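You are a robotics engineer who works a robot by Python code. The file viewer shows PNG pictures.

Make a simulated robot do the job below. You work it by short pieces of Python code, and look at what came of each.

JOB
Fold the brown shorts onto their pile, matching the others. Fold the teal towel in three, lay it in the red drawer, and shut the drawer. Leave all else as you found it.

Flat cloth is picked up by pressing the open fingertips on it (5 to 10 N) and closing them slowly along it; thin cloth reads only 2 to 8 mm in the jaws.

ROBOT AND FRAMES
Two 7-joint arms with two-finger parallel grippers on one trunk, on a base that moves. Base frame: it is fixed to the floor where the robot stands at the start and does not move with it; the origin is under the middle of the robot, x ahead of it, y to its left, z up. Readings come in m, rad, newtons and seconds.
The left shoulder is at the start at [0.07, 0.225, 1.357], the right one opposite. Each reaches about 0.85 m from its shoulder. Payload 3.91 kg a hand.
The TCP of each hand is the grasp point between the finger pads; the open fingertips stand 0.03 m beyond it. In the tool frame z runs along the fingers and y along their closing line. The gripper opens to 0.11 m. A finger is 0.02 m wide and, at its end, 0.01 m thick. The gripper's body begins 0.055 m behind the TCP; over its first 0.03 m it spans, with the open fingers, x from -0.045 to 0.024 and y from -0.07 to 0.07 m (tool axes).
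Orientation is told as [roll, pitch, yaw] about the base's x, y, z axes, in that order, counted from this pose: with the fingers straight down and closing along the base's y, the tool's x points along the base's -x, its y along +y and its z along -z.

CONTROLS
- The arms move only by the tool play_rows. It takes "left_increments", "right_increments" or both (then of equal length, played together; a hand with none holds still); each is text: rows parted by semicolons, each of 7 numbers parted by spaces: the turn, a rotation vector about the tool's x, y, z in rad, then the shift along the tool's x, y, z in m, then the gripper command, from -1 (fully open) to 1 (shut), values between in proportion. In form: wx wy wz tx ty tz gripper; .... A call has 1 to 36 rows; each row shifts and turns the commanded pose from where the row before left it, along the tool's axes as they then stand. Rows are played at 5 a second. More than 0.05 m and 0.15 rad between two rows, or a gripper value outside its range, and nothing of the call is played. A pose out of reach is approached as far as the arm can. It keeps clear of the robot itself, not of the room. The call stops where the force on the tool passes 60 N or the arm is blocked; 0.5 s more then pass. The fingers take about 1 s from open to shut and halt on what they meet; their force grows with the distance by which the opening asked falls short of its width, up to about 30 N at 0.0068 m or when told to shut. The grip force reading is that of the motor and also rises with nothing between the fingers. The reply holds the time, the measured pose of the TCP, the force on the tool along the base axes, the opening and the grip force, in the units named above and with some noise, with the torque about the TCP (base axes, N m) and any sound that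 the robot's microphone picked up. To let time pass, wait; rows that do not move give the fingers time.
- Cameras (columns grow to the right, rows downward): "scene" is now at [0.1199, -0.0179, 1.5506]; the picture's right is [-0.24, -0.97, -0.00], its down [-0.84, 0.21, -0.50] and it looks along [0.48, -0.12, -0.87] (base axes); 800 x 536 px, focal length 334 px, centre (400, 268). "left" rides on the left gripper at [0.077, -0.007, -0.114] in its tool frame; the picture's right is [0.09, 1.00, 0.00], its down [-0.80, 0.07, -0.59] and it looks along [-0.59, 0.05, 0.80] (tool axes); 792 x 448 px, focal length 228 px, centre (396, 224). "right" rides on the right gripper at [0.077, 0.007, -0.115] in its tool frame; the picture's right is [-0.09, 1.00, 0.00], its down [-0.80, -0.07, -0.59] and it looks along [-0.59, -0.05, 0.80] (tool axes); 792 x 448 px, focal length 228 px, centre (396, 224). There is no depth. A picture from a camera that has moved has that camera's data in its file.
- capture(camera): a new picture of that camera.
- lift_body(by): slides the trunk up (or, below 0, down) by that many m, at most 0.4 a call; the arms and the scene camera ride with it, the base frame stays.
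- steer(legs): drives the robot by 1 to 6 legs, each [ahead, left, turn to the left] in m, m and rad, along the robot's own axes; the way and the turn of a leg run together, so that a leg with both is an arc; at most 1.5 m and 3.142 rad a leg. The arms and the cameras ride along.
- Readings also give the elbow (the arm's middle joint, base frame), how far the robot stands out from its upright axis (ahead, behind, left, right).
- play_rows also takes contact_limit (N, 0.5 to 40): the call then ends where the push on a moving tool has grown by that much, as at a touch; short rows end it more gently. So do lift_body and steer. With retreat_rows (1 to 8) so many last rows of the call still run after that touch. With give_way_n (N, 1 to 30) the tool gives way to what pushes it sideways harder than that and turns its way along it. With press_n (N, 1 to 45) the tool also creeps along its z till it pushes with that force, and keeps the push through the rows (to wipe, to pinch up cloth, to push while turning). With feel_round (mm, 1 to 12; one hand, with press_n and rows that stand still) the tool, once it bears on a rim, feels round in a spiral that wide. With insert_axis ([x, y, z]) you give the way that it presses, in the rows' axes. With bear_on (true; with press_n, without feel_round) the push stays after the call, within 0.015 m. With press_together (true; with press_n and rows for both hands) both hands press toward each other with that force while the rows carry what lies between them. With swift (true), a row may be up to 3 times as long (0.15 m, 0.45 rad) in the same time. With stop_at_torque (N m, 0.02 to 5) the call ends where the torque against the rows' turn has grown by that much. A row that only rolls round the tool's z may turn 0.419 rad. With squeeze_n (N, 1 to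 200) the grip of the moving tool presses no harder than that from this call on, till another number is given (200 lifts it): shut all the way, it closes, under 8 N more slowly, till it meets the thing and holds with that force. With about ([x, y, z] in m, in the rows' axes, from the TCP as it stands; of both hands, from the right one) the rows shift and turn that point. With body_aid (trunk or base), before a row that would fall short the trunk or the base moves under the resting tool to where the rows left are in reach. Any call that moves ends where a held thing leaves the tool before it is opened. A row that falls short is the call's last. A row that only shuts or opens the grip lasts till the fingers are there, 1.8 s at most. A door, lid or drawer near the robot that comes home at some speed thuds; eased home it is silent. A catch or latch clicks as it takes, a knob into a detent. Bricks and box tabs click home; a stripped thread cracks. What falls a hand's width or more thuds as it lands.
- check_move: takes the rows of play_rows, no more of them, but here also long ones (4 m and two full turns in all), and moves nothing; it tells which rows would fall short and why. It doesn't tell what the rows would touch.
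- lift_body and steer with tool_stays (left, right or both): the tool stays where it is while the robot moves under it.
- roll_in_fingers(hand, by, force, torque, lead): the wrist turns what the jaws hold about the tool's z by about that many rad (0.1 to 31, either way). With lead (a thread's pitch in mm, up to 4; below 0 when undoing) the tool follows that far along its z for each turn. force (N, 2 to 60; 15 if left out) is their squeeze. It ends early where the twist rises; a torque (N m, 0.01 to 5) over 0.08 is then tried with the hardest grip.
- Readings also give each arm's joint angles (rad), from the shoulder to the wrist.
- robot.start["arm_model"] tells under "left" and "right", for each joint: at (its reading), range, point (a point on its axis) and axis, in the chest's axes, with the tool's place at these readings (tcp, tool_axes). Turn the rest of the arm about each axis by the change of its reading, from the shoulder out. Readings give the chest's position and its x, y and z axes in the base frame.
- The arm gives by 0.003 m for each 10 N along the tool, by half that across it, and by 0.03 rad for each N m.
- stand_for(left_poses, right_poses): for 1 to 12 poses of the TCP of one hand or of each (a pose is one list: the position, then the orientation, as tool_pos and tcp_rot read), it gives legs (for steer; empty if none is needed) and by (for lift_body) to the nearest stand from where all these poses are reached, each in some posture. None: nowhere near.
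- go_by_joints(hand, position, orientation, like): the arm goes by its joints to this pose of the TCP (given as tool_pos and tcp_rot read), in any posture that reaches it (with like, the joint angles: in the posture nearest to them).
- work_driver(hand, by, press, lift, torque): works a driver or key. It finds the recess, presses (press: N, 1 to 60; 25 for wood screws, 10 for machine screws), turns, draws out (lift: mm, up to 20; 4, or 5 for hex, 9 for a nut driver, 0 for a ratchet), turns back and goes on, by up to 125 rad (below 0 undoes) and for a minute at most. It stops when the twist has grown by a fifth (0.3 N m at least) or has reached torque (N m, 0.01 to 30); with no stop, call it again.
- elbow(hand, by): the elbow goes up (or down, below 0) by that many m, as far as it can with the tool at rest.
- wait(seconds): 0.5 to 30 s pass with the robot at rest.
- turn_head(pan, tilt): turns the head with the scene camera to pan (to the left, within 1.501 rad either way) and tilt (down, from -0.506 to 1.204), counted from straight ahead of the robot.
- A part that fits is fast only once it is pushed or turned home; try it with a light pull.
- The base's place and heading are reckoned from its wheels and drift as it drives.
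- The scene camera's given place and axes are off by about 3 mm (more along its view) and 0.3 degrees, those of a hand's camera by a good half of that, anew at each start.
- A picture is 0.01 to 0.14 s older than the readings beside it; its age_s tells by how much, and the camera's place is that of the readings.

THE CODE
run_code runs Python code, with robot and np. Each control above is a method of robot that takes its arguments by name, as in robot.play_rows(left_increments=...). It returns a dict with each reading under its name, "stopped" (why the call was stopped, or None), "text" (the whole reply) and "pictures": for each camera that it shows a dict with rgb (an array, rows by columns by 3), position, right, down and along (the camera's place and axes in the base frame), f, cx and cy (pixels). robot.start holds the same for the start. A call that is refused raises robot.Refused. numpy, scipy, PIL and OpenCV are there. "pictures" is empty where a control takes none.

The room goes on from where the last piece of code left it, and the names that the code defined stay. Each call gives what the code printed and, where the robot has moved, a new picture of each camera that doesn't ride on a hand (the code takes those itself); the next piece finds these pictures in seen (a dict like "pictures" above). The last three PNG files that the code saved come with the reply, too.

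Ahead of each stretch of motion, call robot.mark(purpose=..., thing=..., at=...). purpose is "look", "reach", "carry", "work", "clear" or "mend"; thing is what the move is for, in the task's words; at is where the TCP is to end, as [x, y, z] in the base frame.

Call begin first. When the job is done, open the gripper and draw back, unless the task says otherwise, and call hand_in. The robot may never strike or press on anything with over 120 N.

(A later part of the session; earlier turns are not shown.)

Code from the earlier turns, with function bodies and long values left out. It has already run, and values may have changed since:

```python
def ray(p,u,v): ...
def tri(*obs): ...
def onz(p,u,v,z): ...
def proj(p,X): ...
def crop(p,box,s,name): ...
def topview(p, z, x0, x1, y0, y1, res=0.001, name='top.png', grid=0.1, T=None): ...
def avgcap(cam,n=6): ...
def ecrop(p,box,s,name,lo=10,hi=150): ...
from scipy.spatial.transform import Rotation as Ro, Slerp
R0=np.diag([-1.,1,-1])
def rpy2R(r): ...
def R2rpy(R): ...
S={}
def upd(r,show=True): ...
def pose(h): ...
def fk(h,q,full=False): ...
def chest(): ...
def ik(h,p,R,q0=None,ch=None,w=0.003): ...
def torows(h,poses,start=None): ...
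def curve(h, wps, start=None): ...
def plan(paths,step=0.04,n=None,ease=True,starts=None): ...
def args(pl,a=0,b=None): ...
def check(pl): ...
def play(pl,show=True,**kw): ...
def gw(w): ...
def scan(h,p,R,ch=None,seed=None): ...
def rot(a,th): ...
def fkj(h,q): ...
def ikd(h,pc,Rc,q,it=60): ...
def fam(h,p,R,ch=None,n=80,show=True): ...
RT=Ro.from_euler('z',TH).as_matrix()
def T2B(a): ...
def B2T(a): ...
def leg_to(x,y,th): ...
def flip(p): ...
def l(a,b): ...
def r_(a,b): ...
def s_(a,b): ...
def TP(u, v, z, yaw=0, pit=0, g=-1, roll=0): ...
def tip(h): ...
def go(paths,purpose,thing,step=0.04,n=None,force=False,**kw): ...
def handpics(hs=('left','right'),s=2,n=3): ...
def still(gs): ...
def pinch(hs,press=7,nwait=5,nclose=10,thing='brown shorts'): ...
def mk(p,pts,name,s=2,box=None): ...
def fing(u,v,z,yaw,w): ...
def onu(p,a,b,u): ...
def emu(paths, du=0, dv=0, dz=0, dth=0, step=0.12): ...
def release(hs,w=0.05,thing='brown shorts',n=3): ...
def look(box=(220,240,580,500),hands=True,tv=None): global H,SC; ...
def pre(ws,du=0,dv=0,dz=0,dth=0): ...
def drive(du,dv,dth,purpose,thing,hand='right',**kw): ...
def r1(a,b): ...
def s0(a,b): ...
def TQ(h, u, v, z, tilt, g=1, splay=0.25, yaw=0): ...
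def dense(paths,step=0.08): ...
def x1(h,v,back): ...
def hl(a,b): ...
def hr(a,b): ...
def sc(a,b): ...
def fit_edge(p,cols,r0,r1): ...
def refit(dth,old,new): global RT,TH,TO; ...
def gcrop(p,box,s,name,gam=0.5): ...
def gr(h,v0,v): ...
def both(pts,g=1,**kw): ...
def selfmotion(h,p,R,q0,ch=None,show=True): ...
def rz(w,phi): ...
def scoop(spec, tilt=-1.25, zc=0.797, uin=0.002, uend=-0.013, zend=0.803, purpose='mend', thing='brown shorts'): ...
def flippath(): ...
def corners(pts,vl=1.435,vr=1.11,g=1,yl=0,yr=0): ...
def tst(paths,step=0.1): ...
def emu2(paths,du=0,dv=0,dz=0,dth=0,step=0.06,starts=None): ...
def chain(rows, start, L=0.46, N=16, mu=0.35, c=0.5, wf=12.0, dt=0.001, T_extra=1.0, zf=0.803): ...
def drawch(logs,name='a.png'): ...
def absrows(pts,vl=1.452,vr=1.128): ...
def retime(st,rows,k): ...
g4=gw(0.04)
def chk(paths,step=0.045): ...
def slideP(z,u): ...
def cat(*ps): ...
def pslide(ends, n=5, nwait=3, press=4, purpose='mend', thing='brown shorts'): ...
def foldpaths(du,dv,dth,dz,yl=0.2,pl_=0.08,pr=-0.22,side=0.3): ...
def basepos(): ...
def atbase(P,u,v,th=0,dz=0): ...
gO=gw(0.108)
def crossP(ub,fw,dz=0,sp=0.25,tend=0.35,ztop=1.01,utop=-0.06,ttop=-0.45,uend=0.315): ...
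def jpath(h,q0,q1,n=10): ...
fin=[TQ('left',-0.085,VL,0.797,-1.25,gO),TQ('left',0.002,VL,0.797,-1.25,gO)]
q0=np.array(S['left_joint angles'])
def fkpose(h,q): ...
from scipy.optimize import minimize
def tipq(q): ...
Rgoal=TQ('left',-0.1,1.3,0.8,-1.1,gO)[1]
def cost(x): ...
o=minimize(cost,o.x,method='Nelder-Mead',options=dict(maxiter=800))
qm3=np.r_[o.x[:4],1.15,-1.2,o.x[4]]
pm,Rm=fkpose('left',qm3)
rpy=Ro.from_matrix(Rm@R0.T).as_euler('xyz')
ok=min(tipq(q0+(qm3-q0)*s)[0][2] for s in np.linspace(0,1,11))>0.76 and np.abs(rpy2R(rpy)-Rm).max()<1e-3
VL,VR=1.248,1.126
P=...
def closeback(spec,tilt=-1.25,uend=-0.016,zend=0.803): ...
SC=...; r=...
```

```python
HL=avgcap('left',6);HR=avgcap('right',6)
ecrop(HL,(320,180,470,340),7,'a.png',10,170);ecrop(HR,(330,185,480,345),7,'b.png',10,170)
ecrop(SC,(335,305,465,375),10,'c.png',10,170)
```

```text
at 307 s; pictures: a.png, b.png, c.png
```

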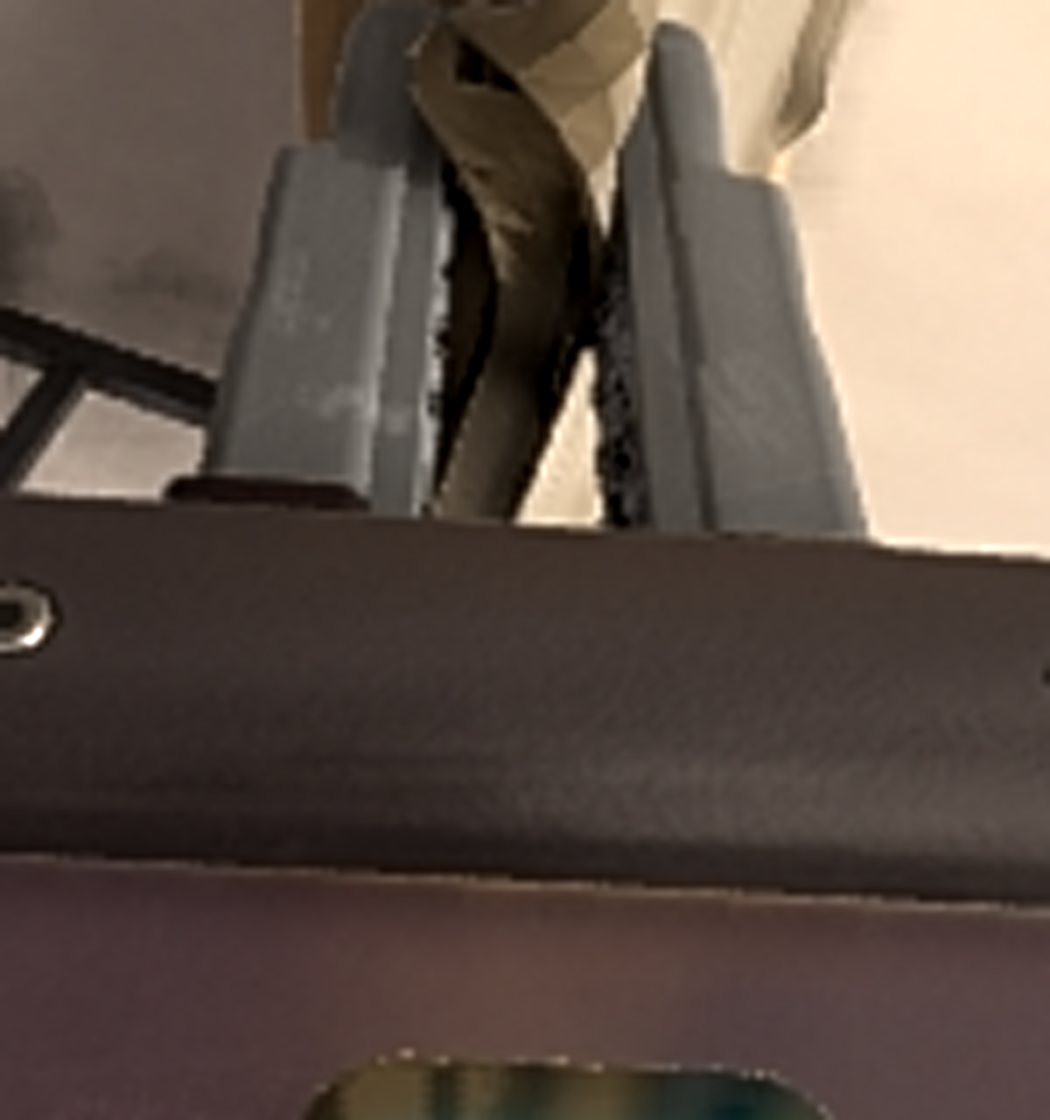

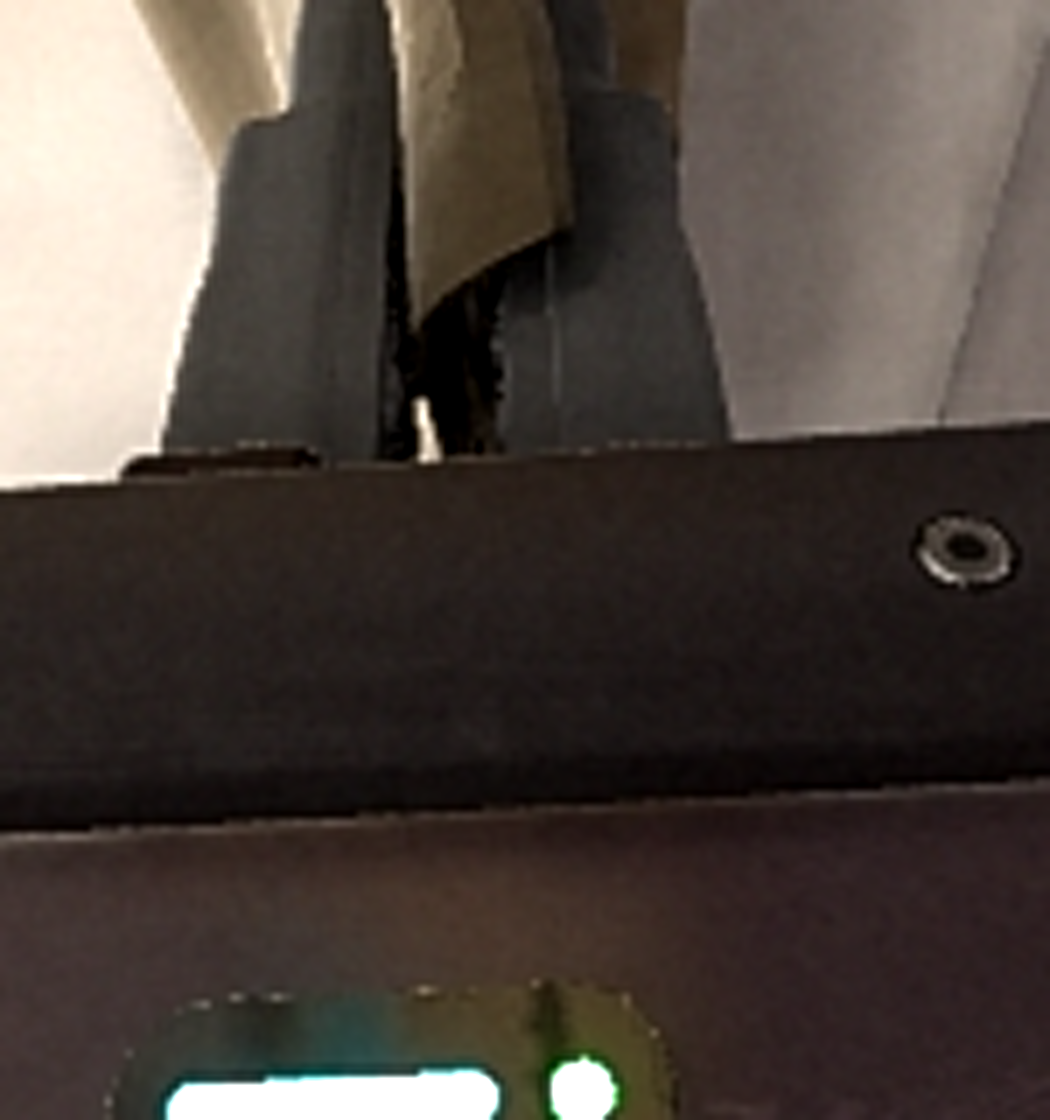

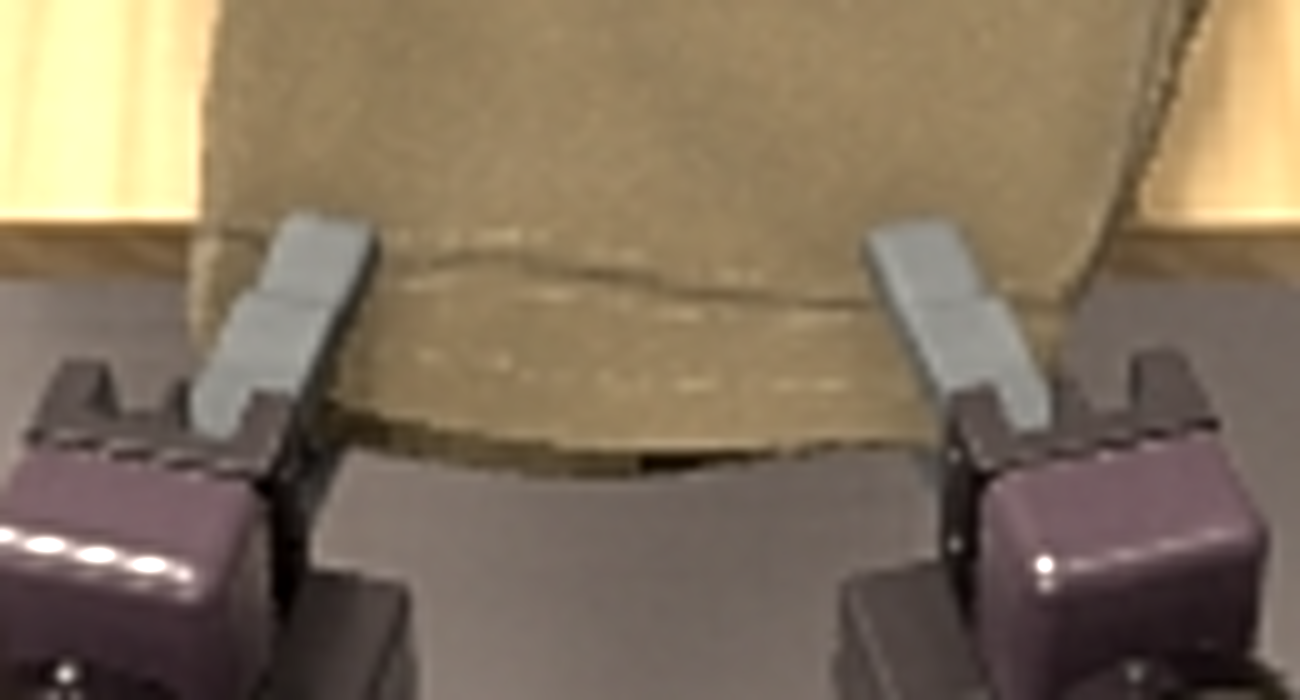

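```python
B=both([(-0.025,0.84,-1.1),(-0.04,0.91,-0.85),(-0.055,1.005,-0.45)])
_,_,C_=crossP(-0.484,0.26)
print(chk(cat(B,C_)))
r=go(B,'work','brown shorts',step=0.028)
SC=avgcap('scene',4)
topview(SC,0.81,-0.12,0.58,0.85,1.55,0.0007,'a.png',T=T2B)
H=handpics(s=1.5)
print(tip('left'),tip('right'))
```

```text
(17, 'every row is in reach')
CHECK 12 rows: every row is in reach
t 310.5 stopped None
  left [0.6268, 0.8005, 1.0309] [0.47, -0.227, -1.81] F [-1.3, -1.2, 0.1] w 0.0075 gf 16.1 q [1.368, 0.768, -1.306, 2.311, -1.459, -0.459, 1.403] elb [0.556, 1.161, 1.216]
  right [0.6099, 0.6628, 1.031] [-0.466, -0.23, 1.553] F [0.5, 0.8, -2.0] w 0.0067 gf 22.6 q [0.101, 0.162, -0.581, 2.358, 0.539, -1.869, -1.491] elb [0.285, 0.509, 0.962]
  ["left joints allow a turn about the tool's z of: [4.363, -1.571]", "right joints allow a turn about the tool's z of: [0.698, -1.745]"]
[-0.05546182  1.24861217  1.00483912] [-0.05494049  1.12492609  1.00490459]
at 311 s; pictures: scene, a.png, left.png, right.png
```

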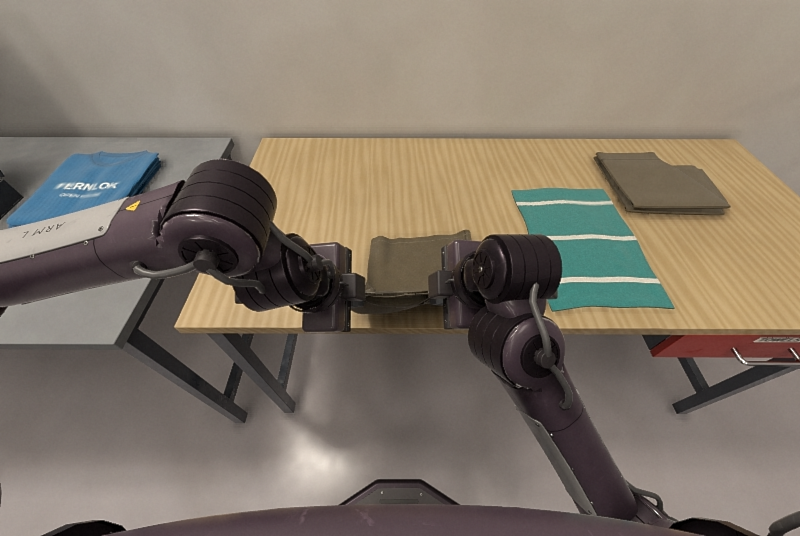

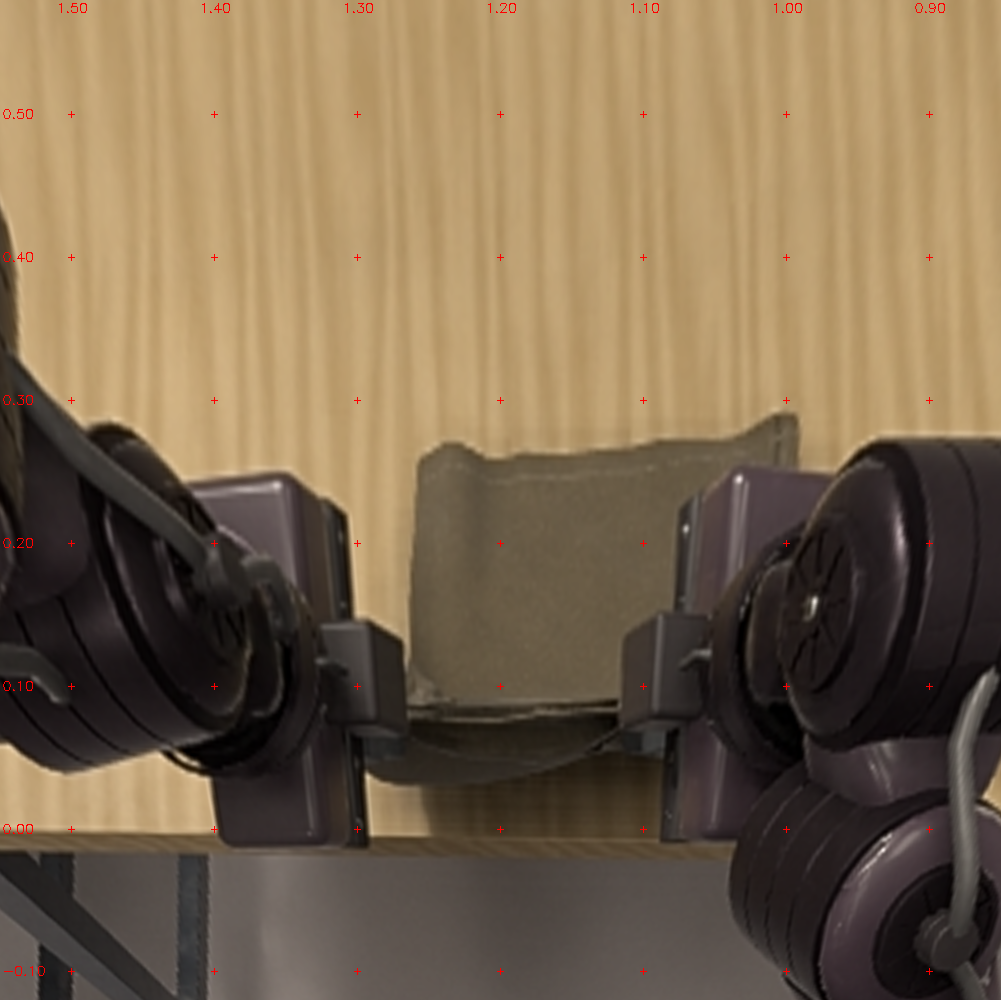

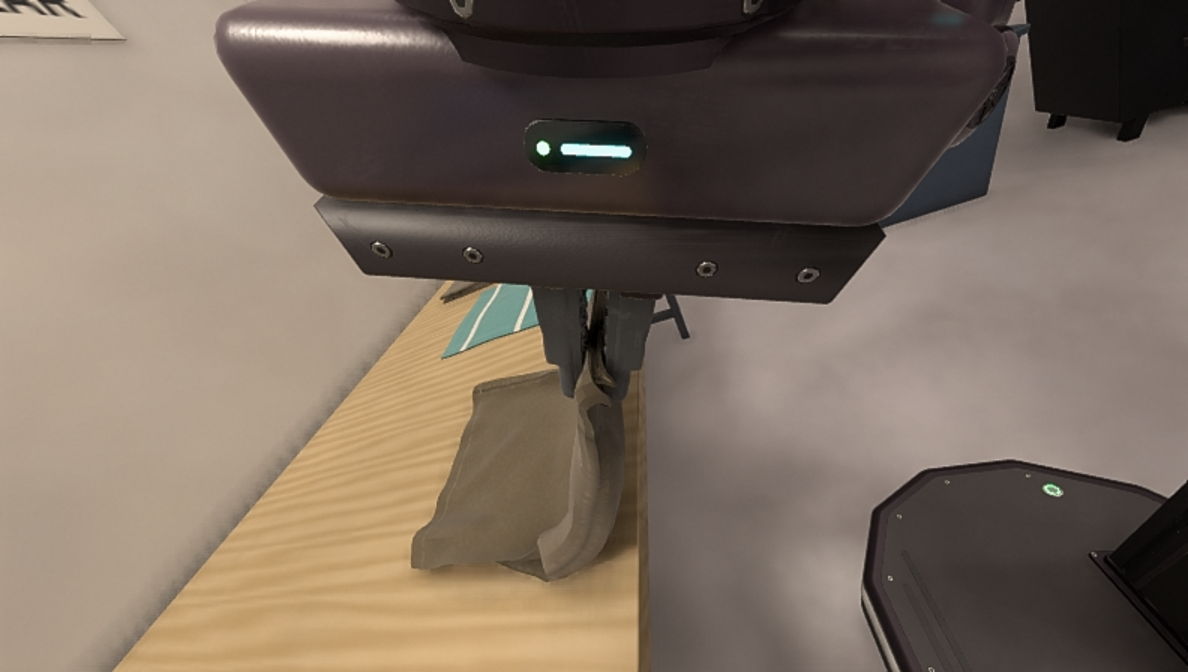

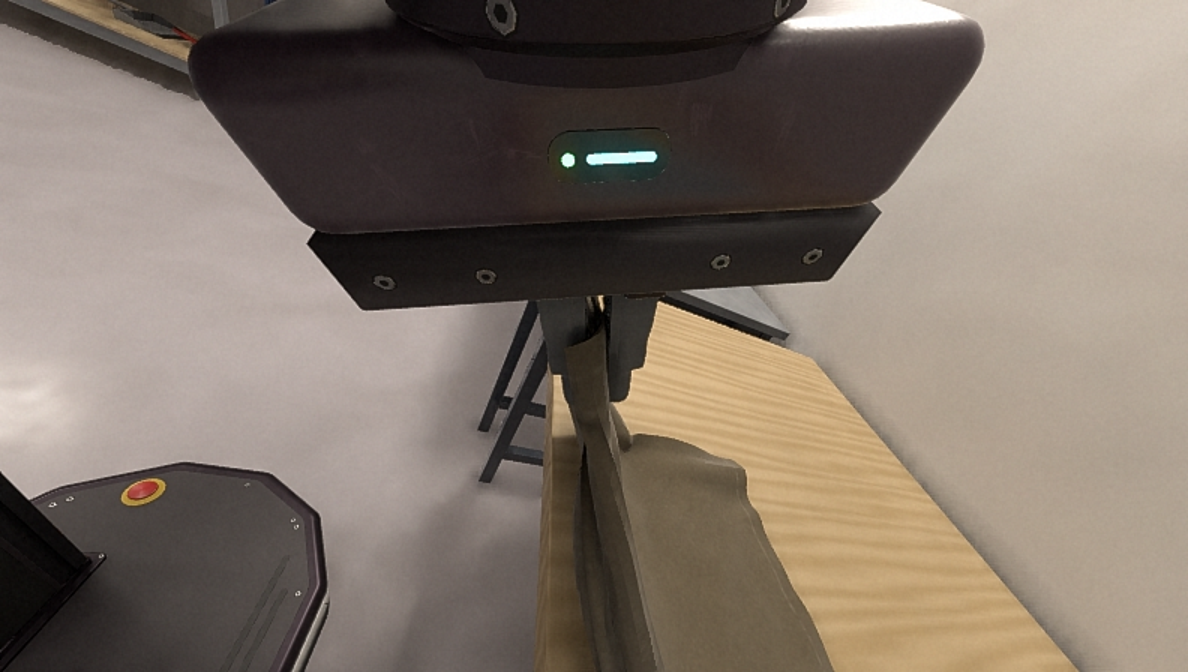

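```python
Cp=both([(0.245,0.965,-0.05),(0.285,0.89,0.25),(0.305,0.84,0.35),(0.37,0.83,0.2)])
n_,tx=chk(atbase(Cp,-0.484+0.25,1.19,basepos()[2]));print(tx)
if 'every row' in tx:
    r=drive(0.25,0.0,0.0,'work','brown shorts')
    SC=avgcap('scene',4)
    topview(SC,0.81,-0.12,0.58,0.85,1.55,0.0007,'a.png',T=T2B)
    H=handpics(s=1.5)
    print(tip('left'),tip('right'))
```

```text
right hand would fall short: row 3, 4, 5, 6 (row 3: joint 6 at its end (1 is at the shoulder); short by 0.018 m and 0.105 rad; another posture of the arm reaches the last pose; with body_aid the robot looks for a place from which the rows are in reach)
at 311 s; pictures: scene
```

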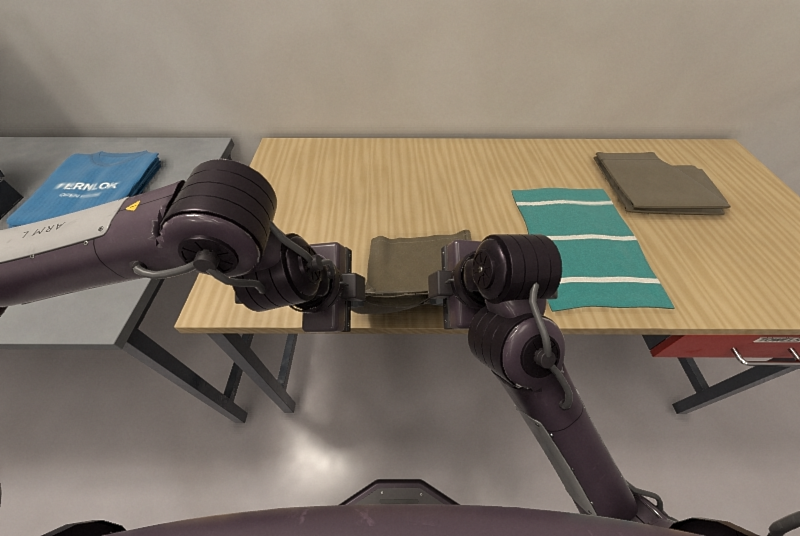

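```python
p_,R_=pose('right');res=selfmotion('right',p_,R_,S['right_joint angles'])
for out in res:
    for q,e in out[::10]+out[-1:]: print(q.round(2),B2T(e).round(2))
    print()
for Cp in [both([(0.245,0.965,-0.3),(0.285,0.89,-0.1),(0.305,0.84,0.05),(0.37,0.83,0.0)]),
           both([(0.25,0.95,-0.45),(0.29,0.88,-0.2),(0.305,0.84,0.15),(0.37,0.83,0.1)]),
           both([(0.25,0.95,-0.45),(0.29,0.88,-0.2),(0.305,0.84,0.3),(0.37,0.83,0.2)])]:
    for fw in [0.22,0.25]:
        print(fw,chk(atbase(Cp,-0.484+fw,1.19,basepos()[2]),step=0.03))
```

```text
end 35 [-0.11 -0.39 -0.17  2.34 -0.58 -1.87 -1.08] [0.25 0.67 0.98] max z 0.98
  end 27 [ 0.51  0.46 -0.99  2.29  1.33 -2.   -1.76] [0.37 0.42 1.02] max z 1.02
[ 0.09  0.14 -0.56  2.35  0.51 -1.86 -1.5 ] [-0.37  0.93  0.96]
[-0.   -0.   -0.43  2.36  0.19 -1.85 -1.37] [-0.4   0.97  0.96]
[-0.06 -0.16 -0.32  2.36 -0.13 -1.84 -1.25] [-0.42  1.02  0.96]
[-0.1  -0.32 -0.21  2.35 -0.45 -1.86 -1.12] [-0.42  1.06  0.97]
[-0.11 -0.39 -0.17  2.34 -0.58 -1.87 -1.08] [-0.43  1.08  0.98]

[ 0.11  0.16 -0.58  2.34  0.57 -1.87 -1.52] [-0.37  0.92  0.96]
[ 0.24  0.29 -0.72  2.33  0.88 -1.91 -1.63] [-0.33  0.89  0.98]
[ 0.4   0.4  -0.88  2.3   1.17 -1.96 -1.72] [-0.3   0.86  1.  ]
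[ 0.51  0.46 -0.99  2.29  1.33 -2.   -1.76] [-0.27  0.84  1.02]

0.22 (12, "right hand would fall short: row 9, 10, 11, 12 (row 9: the arm would meet the robot's body; short by 0.012 m and 0.035 rad; another posture of the arm reaches the last pose; with body_aid the robot looks for a place from which the rows are in reach)")
0.25 (12, "right hand would fall short: row 10, 11, 12 (row 10: the arm would meet the robot's body; short by 0.024 m and 0.017 rad; another posture of the arm reaches the last pose; with body_aid the robot looks for a place from which the rows are in reach)")
0.22 (15, "right hand would fall short: row 13, 14, 15 (row 13: the arm would meet the robot's body; short by 0.021 m and 0.017 rad; another posture of the arm reaches the last pose; with body_aid the robot looks for a place from which the rows are in reach)")
0.25 (14, "right hand would fall short: row 13, 14 (row 13: the arm would meet the robot's body; short by 0.025 m and 0.017 rad; another posture of the arm reaches the last pose; with body_aid the robot looks for a place from which the rows are in reach)")
0.22 (16, 'left hand would fall short: row 15, 16 (row 15: joint 3 at its end (1 is at the shoulder); short by 0.008 m and 0.017 rad; another posture of the arm reaches the last pose; with body_aid the robot looks for a place from which the rows are in reach)')
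0.25 (16, 'every row is in reach')
at 311 s; pictures: scene
```

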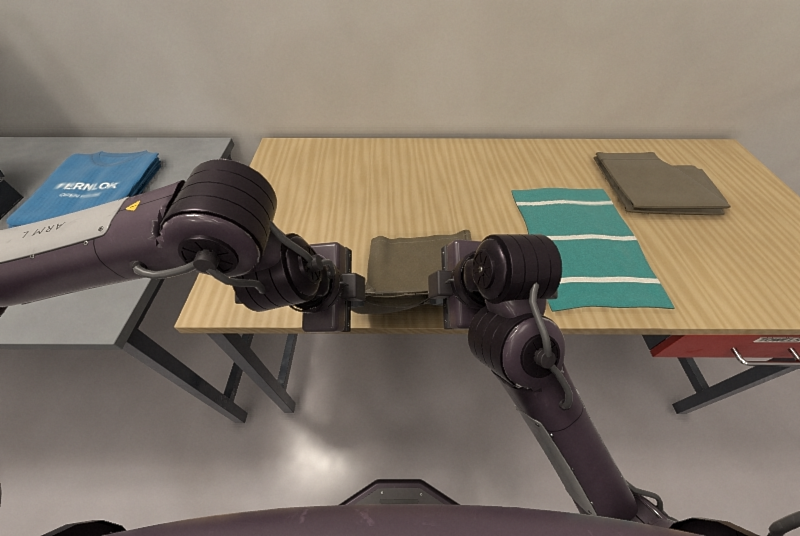

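```python
r=drive(0.25,0.0,0.0,'work','brown shorts')
SC=avgcap('scene',4)
topview(SC,0.81,-0.12,0.58,0.85,1.55,0.0007,'a.png',T=T2B)
H=handpics(s=1.5)
print(tip('left'),tip('right'))
```

```text
t 313.8 stopped None
  left [0.8681, 0.7646, 1.0308] [0.463, -0.229, -1.819] F [-1.2, -0.7, 0.4] w 0.0075 gf 16.2 q [1.367, 0.77, -1.302, 2.306, -1.459, -0.45, 1.398] elb [0.8, 1.125, 1.216]
  right [0.8494, 0.627, 1.031] [-0.466, -0.23, 1.545] F [0.5, 1.0, -1.8] w 0.0067 gf 22.9 q [0.099, 0.162, -0.581, 2.358, 0.539, -1.869, -1.491] elb [0.523, 0.476, 0.962]
base [-0.24   1.185  0.   ] -0.016
[0.18817613 1.24327679 1.00465923] [0.1872223  1.11952602 1.00490459]
at 314 s; pictures: scene, a.png, left.png, right.png
```

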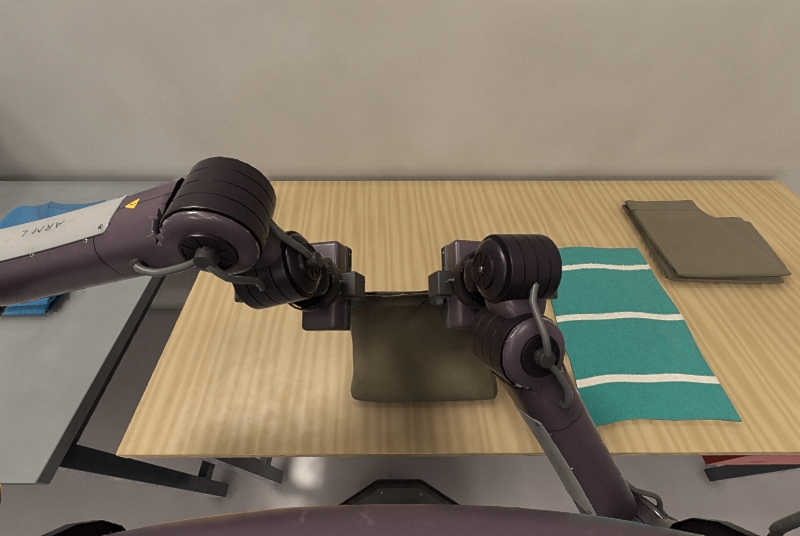

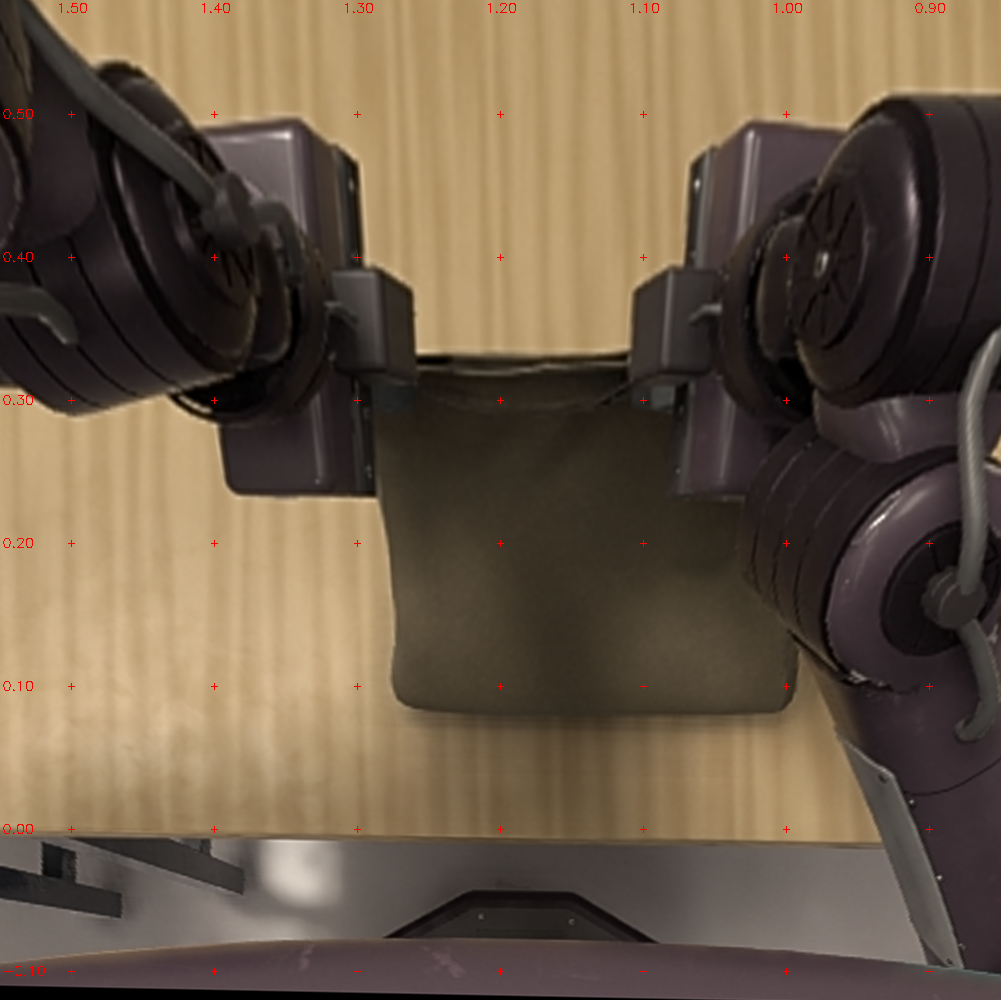

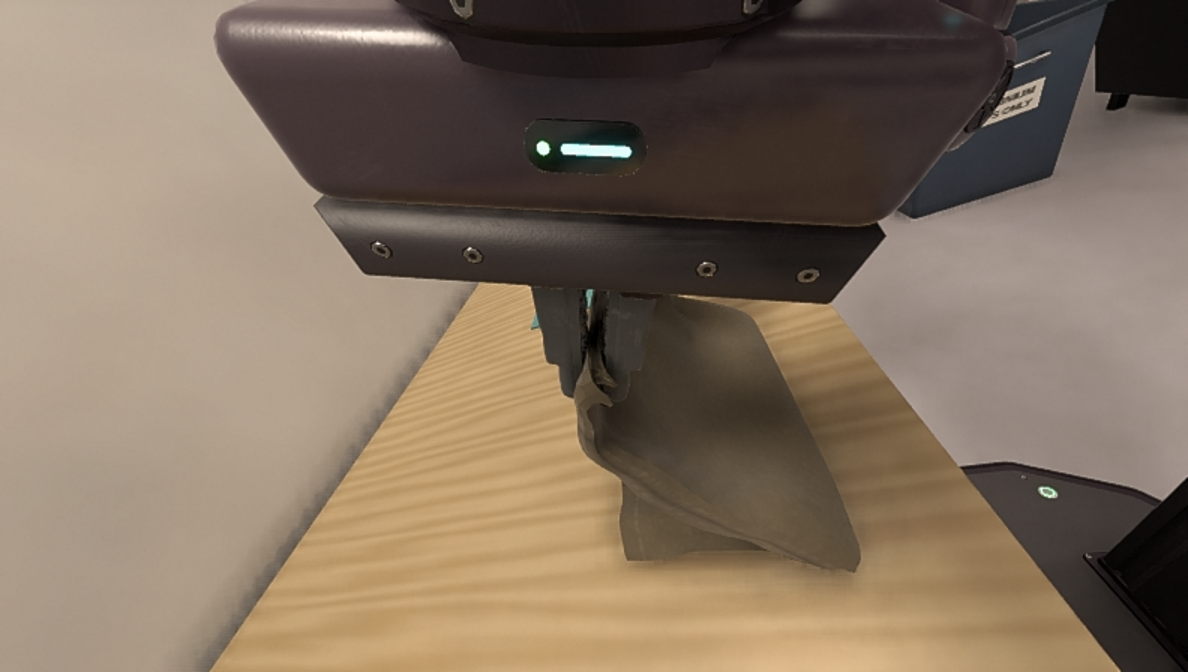

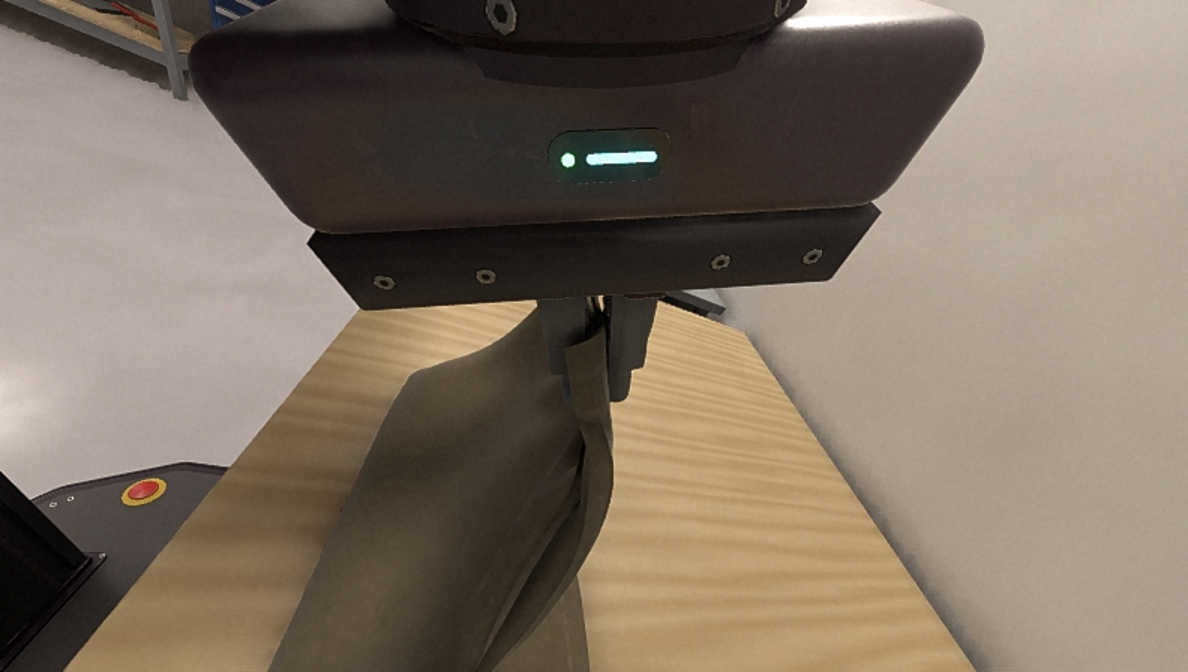

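```python
print('hem corner',B2T(onz(H['left'],625/1.5,559/1.5,0.805)).round(3),'fold corner',B2T(onz(H['left'],857/1.5,571/1.5,0.81)).round(3))
VL,VR=1.247,1.1235
cand=[[(0.25,0.95,-0.45),(0.288,0.885,-0.2),(0.305,0.84,0.3)],
      [(0.25,0.95,-0.45),(0.288,0.885,-0.2),(0.305,0.84,0.4)],
      [(0.25,0.95,-0.5),(0.288,0.885,-0.3),(0.305,0.84,0.3)],
      [(0.25,0.95,-0.4),(0.288,0.885,-0.1),(0.305,0.84,0.35)],
      [(0.25,0.95,-0.35),(0.288,0.885,0.0),(0.305,0.84,0.35)]]
for c_ in cand:
    print(c_,chk(both(c_),step=0.03),chk(both(c_+[(0.36,0.825,0.15)]),step=0.03)[1][:120])
```

```text
hem corner [0.25  1.246 0.805] fold corner [0.088 1.265 0.81 ]
[(0.25, 0.95, -0.45), (0.288, 0.885, -0.2), (0.305, 0.84, 0.3)] (14, 'every row is in reach') right hand would fall short: row 14, 15 (row 14: the arm would meet the robot's body; short by 0.023 m and 0.052 rad; an
[(0.25, 0.95, -0.45), (0.288, 0.885, -0.2), (0.305, 0.84, 0.4)] (15, 'every row is in reach') right hand would fall short: row 16, 17, 18 (row 16: the arm would meet the robot's body; short by 0.003 m and 0.017 rad
[(0.25, 0.95, -0.5), (0.288, 0.885, -0.3), (0.305, 0.84, 0.3)] (14, 'every row is in reach') right hand would fall short: row 15, 16 (row 15: the arm would meet the robot's body; short by 0.02 m and 0.052 rad; ano
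[(0.25, 0.95, -0.4), (0.288, 0.885, -0.1), (0.305, 0.84, 0.35)] (14, 'every row is in reach') right hand would fall short: row 15, 16 (row 15: the arm would meet the robot's body; short by 0.019 m and 0.07 rad; ano
[(0.25, 0.95, -0.35), (0.288, 0.885, 0.0), (0.305, 0.84, 0.35)] (13, 'every row is in reach') right hand would fall short: row 14, 15 (row 14: the arm would meet the robot's body; short by 0.019 m and 0.07 rad; ano
at 314 s; pictures: scene
```

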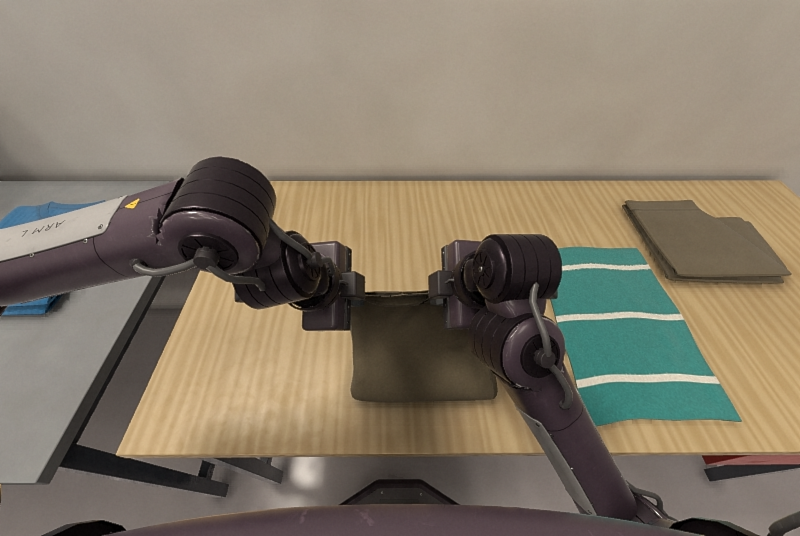

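```python
r=go(both([(0.247,0.95,-0.4),(0.284,0.885,-0.1),(0.30,0.836,0.3)]),'work','brown shorts',step=0.03)
SC=avgcap('scene',4)
topview(SC,0.815,-0.12,0.58,0.85,1.55,0.0007,'a.png',T=T2B)
H=handpics(s=1.5)
print(tip('left'),tip('right'))
```

```text
CHECK 13 rows: every row is in reach
t 318.3 stopped None
  left [1.0004, 0.7509, 0.8636] [-0.307, -0.243, -1.618] F [0.3, -1.2, 0.7] w 0.0075 gf 16.0 q [1.428, 0.187, -1.873, 0.82, -1.292, 0.496, 0.719] elb [0.846, 0.959, 1.209]
  right [0.9829, 0.614, 0.864] [0.311, -0.237, 1.372] F [-0.1, -0.7, -0.3] w 0.0067 gf 22.9 q [0.634, -0.223, -0.192, 1.0, 0.703, -1.972, -1.955] elb [0.68, 0.562, 1.034]
  ["left joints allow a turn about the tool's z of: [4.363, -2.443]", "right joints allow a turn about the tool's z of: [1.047, -0.175]"]
[0.30009477 1.24647486 0.83584284] [0.2998268  1.12338973 0.83623753]
at 318 s; pictures: scene, a.png, left.png, right.png
```

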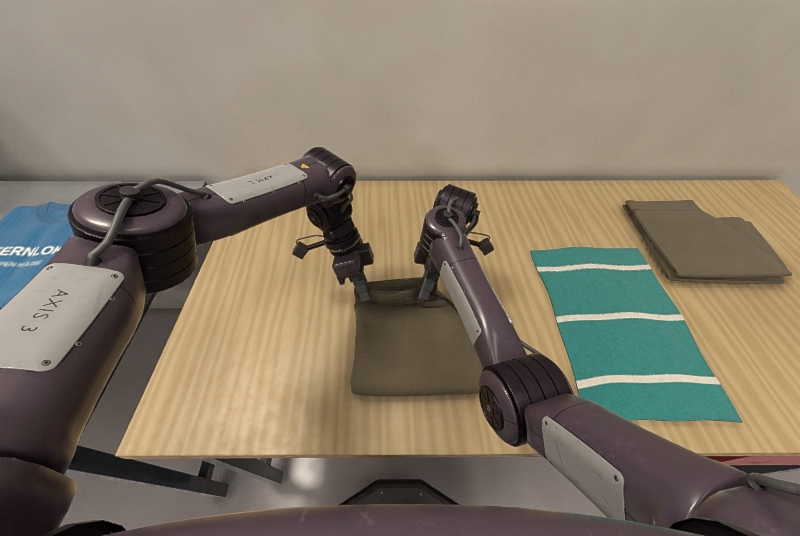

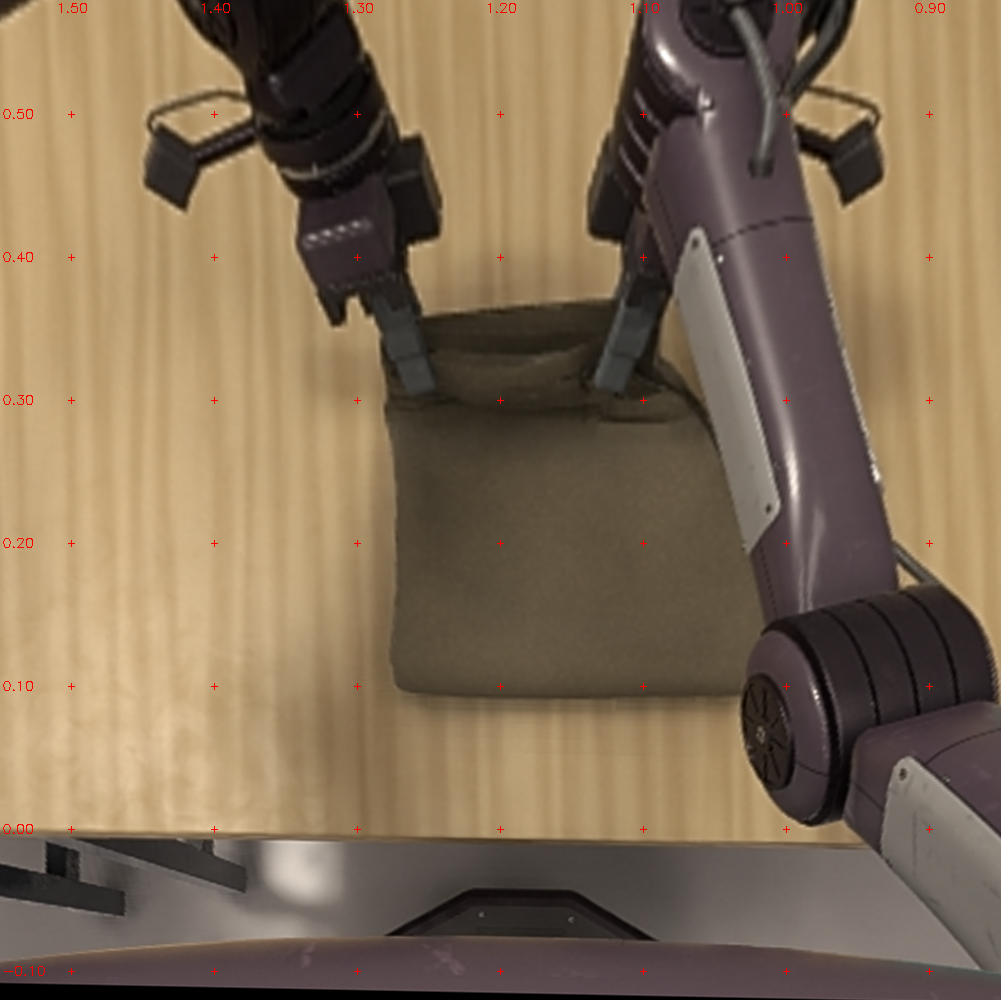

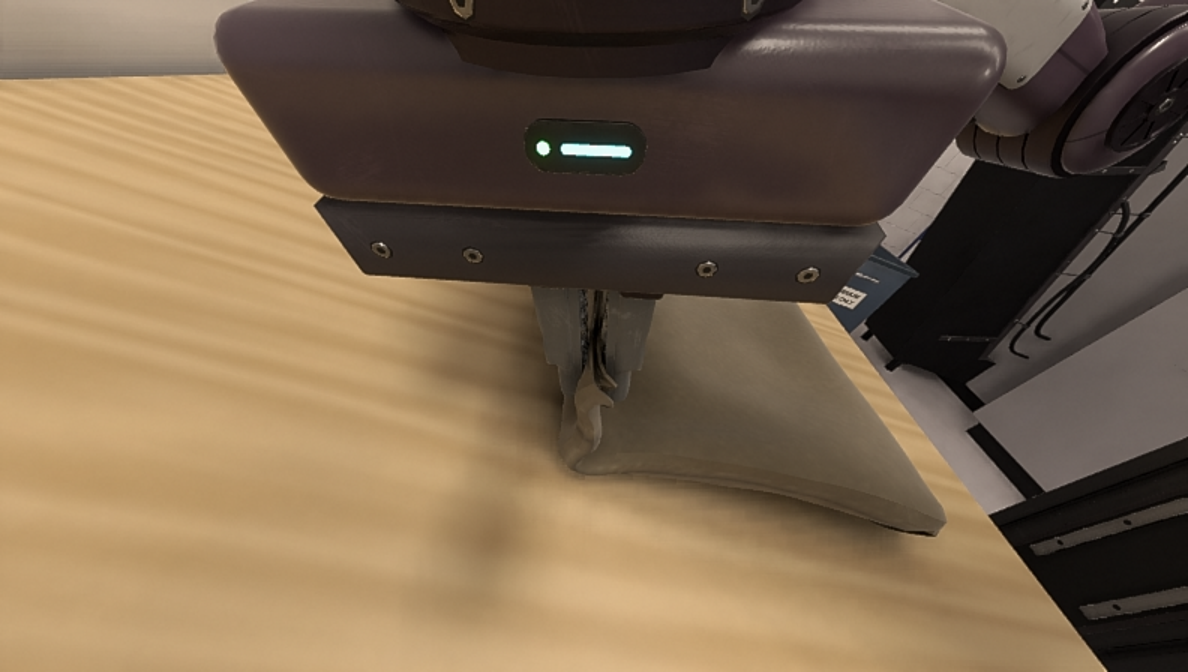

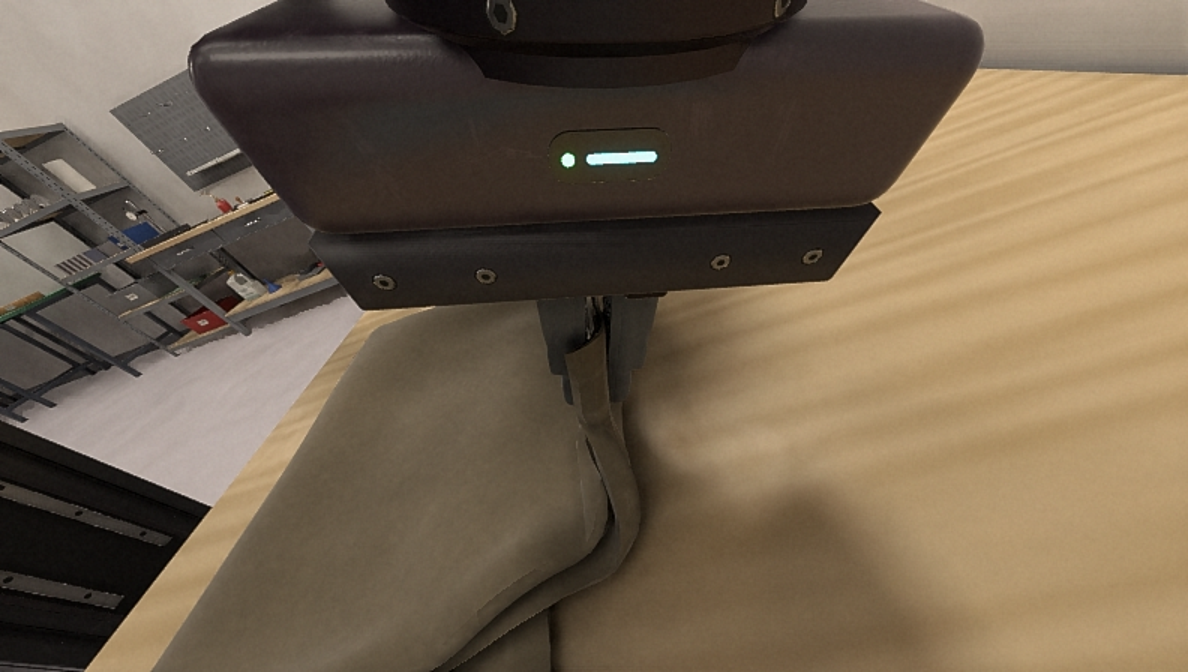

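```python
print('hem',B2T(onz(H['right'],550/1.5,640/1.5,0.81)).round(3))
for c_ in [[(0.33,0.829,0.15),(0.375,0.824,-0.05),(0.395,0.86,-0.15)],[(0.33,0.829,0.05),(0.375,0.824,-0.15),(0.395,0.86,-0.25)]]:
    P=both(c_,g=g4);n_,tx=chk(P,step=0.02);print(tx)
    if 'every row' in tx: break
if 'every row' in tx:
    release(['left','right'],0.04,n=3)
    r=go(P,'clear','brown shorts',step=0.02)
    SC=avgcap('scene',4)
    topview(SC,0.815,-0.12,0.58,0.85,1.55,0.0007,'a.png',T=T2B)
    H=handpics(s=1.5)
```

```text
hem [0.268 1.041 0.81 ]
right hand would fall short: row 4, 5, 6, 7, 8 (row 4: the arm would meet the robot's body; short by 0.011 m and 0.052 rad; another posture of the arm reaches the last pose; with body_aid the robot looks for a place from which the rows are in reach)
right hand would fall short: row 5, 6, 7, 8, 9, 10 (row 5: the arm would meet the robot's body; short by 0.007 m and 0.052 rad; another posture of the arm reaches the last pose; with body_aid the robot looks for a place from which the rows are in reach)
at 318 s; pictures: scene
```

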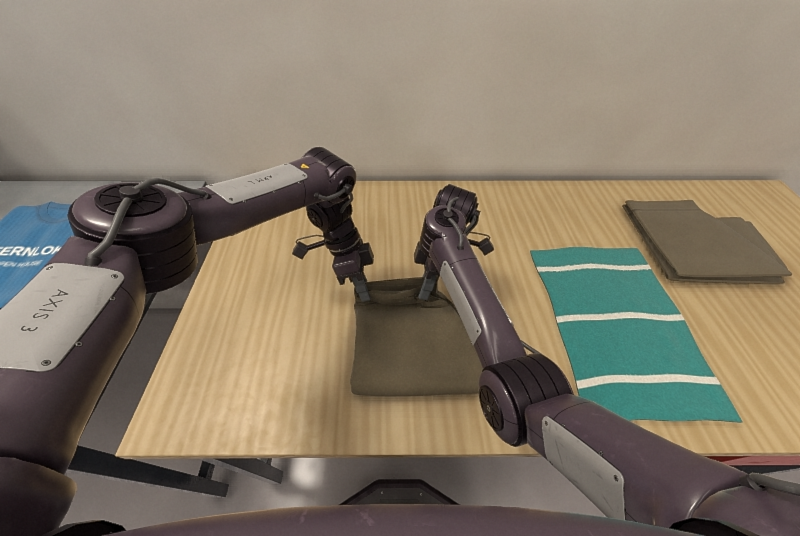

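```python
Lb=[TQ('left',u,VL,z,t,g4) for u,z,t in [(0.33,0.829,0.2),(0.375,0.824,0.05),(0.395,0.86,-0.05)]]
for sp,yw,dv_,ts in [(0.1,0,0,(0.15,-0.05,-0.15)),(0.4,0,0,(0.15,-0.05,-0.15)),(0.25,0.3,0,(0.15,-0.05,-0.15)),(0.25,-0.3,0,(0.15,-0.05,-0.15)),(0.25,0,0,(0.25,0.15,0.0)),(0.25,0,-0.02,(0.15,-0.05,-0.15)),(0.0,0,0,(0.2,0.1,0.0))]:
    Rb=[TQ('right',u,VR+dv_*k,z,t,g4,splay=0.25+(sp-0.25)*k,yaw=yw*k) for (u,z),t,k in zip([(0.33,0.829),(0.375,0.824),(0.395,0.86)],ts,(0.5,1,1))]
    print(sp,yw,dv_,ts,chk({'left':Lb,'right':Rb},step=0.02)[1][:150],'|',chk({'right':Rb},step=0.02)[1][:100])
```

```text
0.1 0 0 (0.15, -0.05, -0.15) right hand would fall short: row 4, 5, 6, 7, 8 (row 4: the arm would meet the robot's body; short by 0.008 m and 0.052 rad; another posture of the arm | right hand would fall short: row 4, 5, 6, 7, 8 (row 4: the arm would meet the robot's body; short by
0.4 0 0 (0.15, -0.05, -0.15) right hand would fall short: row 4, 5, 6, 7, 8, 9 (row 4: the arm would meet the robot's body; short by 0.009 m and 0.052 rad; another posture of the  | right hand would fall short: row 4, 5, 6, 7, 8, 9 (row 4: the arm would meet the robot's body; short
0.25 0.3 0 (0.15, -0.05, -0.15) right hand would fall short: row 5, 6, 7, 8, 9 (row 5: the arm would meet the robot's body; short by 0.008 m and 0.052 rad; another posture of the arm | right hand would fall short: row 5, 6, 7, 8, 9 (row 5: the arm would meet the robot's body; short by
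0.25 -0.3 0 (0.15, -0.05, -0.15) right hand would fall short: row 4, 5, 6, 7, 8, 9 (row 4: the arm would meet the robot's body; short by 0.007 m and 0.052 rad; another posture of the  | right hand would fall short: row 4, 5, 6, 7, 8, 9 (row 4: the arm would meet the robot's body; short
0.25 0 0 (0.25, 0.15, 0.0) right hand would fall short: row 3, 4, 5, 6 (row 3: the arm would meet the robot's body; short by 0.014 m and 0.035 rad; another posture of the arm re | right hand would fall short: row 3, 4, 5, 6 (row 3: the arm would meet the robot's body; short by 0.
0.25 0 -0.02 (0.15, -0.05, -0.15) right hand would fall short: row 4, 5, 6, 7, 8 (row 4: the arm would meet the robot's body; short by 0.008 m and 0.035 rad; another posture of the arm | right hand would fall short: row 4, 5, 6, 7, 8 (row 4: the arm would meet the robot's body; short by
0.0 0 0 (0.2, 0.1, 0.0) every row is in reach | every row is in reach
at 318 s; pictures: scene
```

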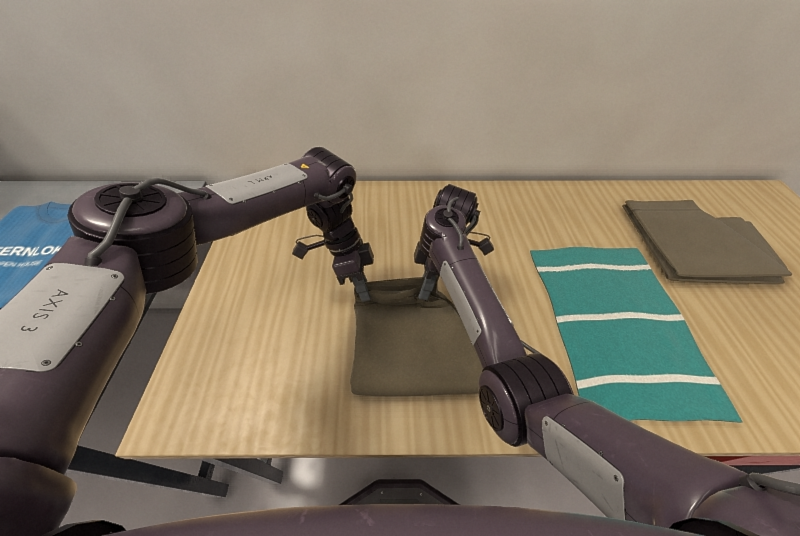

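```python
release(['left','right'],0.04,n=3)
r=go({'left':Lb,'right':Rb},'clear','brown shorts',step=0.02)
SC=avgcap('scene',4)
topview(SC,0.815,-0.12,0.58,0.85,1.55,0.0007,'a.png',T=T2B)
H=handpics(s=1.5)
```

```text
[('left', 0.0394), ('right', 0.0397)] None
CHECK 10 rows: every row is in reach
t 322.1 stopped None
  left [1.0841, 0.7408, 0.8888] [0.051, -0.255, -1.714] F [-1.5, -0.3, 0.6] w 0.0394 gf 0.1 q [1.492, 0.232, -1.868, 0.873, -1.066, 0.298, 0.73] elb [0.848, 0.972, 1.227]
  right [1.0702, 0.6103, 0.8899] [0.0, 0.0, 1.44] F [-1.4, -0.8, -2.2] w 0.0397 gf 0.1 q [0.827, -0.258, -0.302, 0.791, 0.63, -1.656, -1.822] elb [0.718, 0.569, 1.075]
  ["left joints allow a turn about the tool's z of: [4.189, -2.793]", "right joints allow a turn about the tool's z of: [0.349, -2.793]"]
at 322 s; pictures: scene, a.png, left.png, right.png
```

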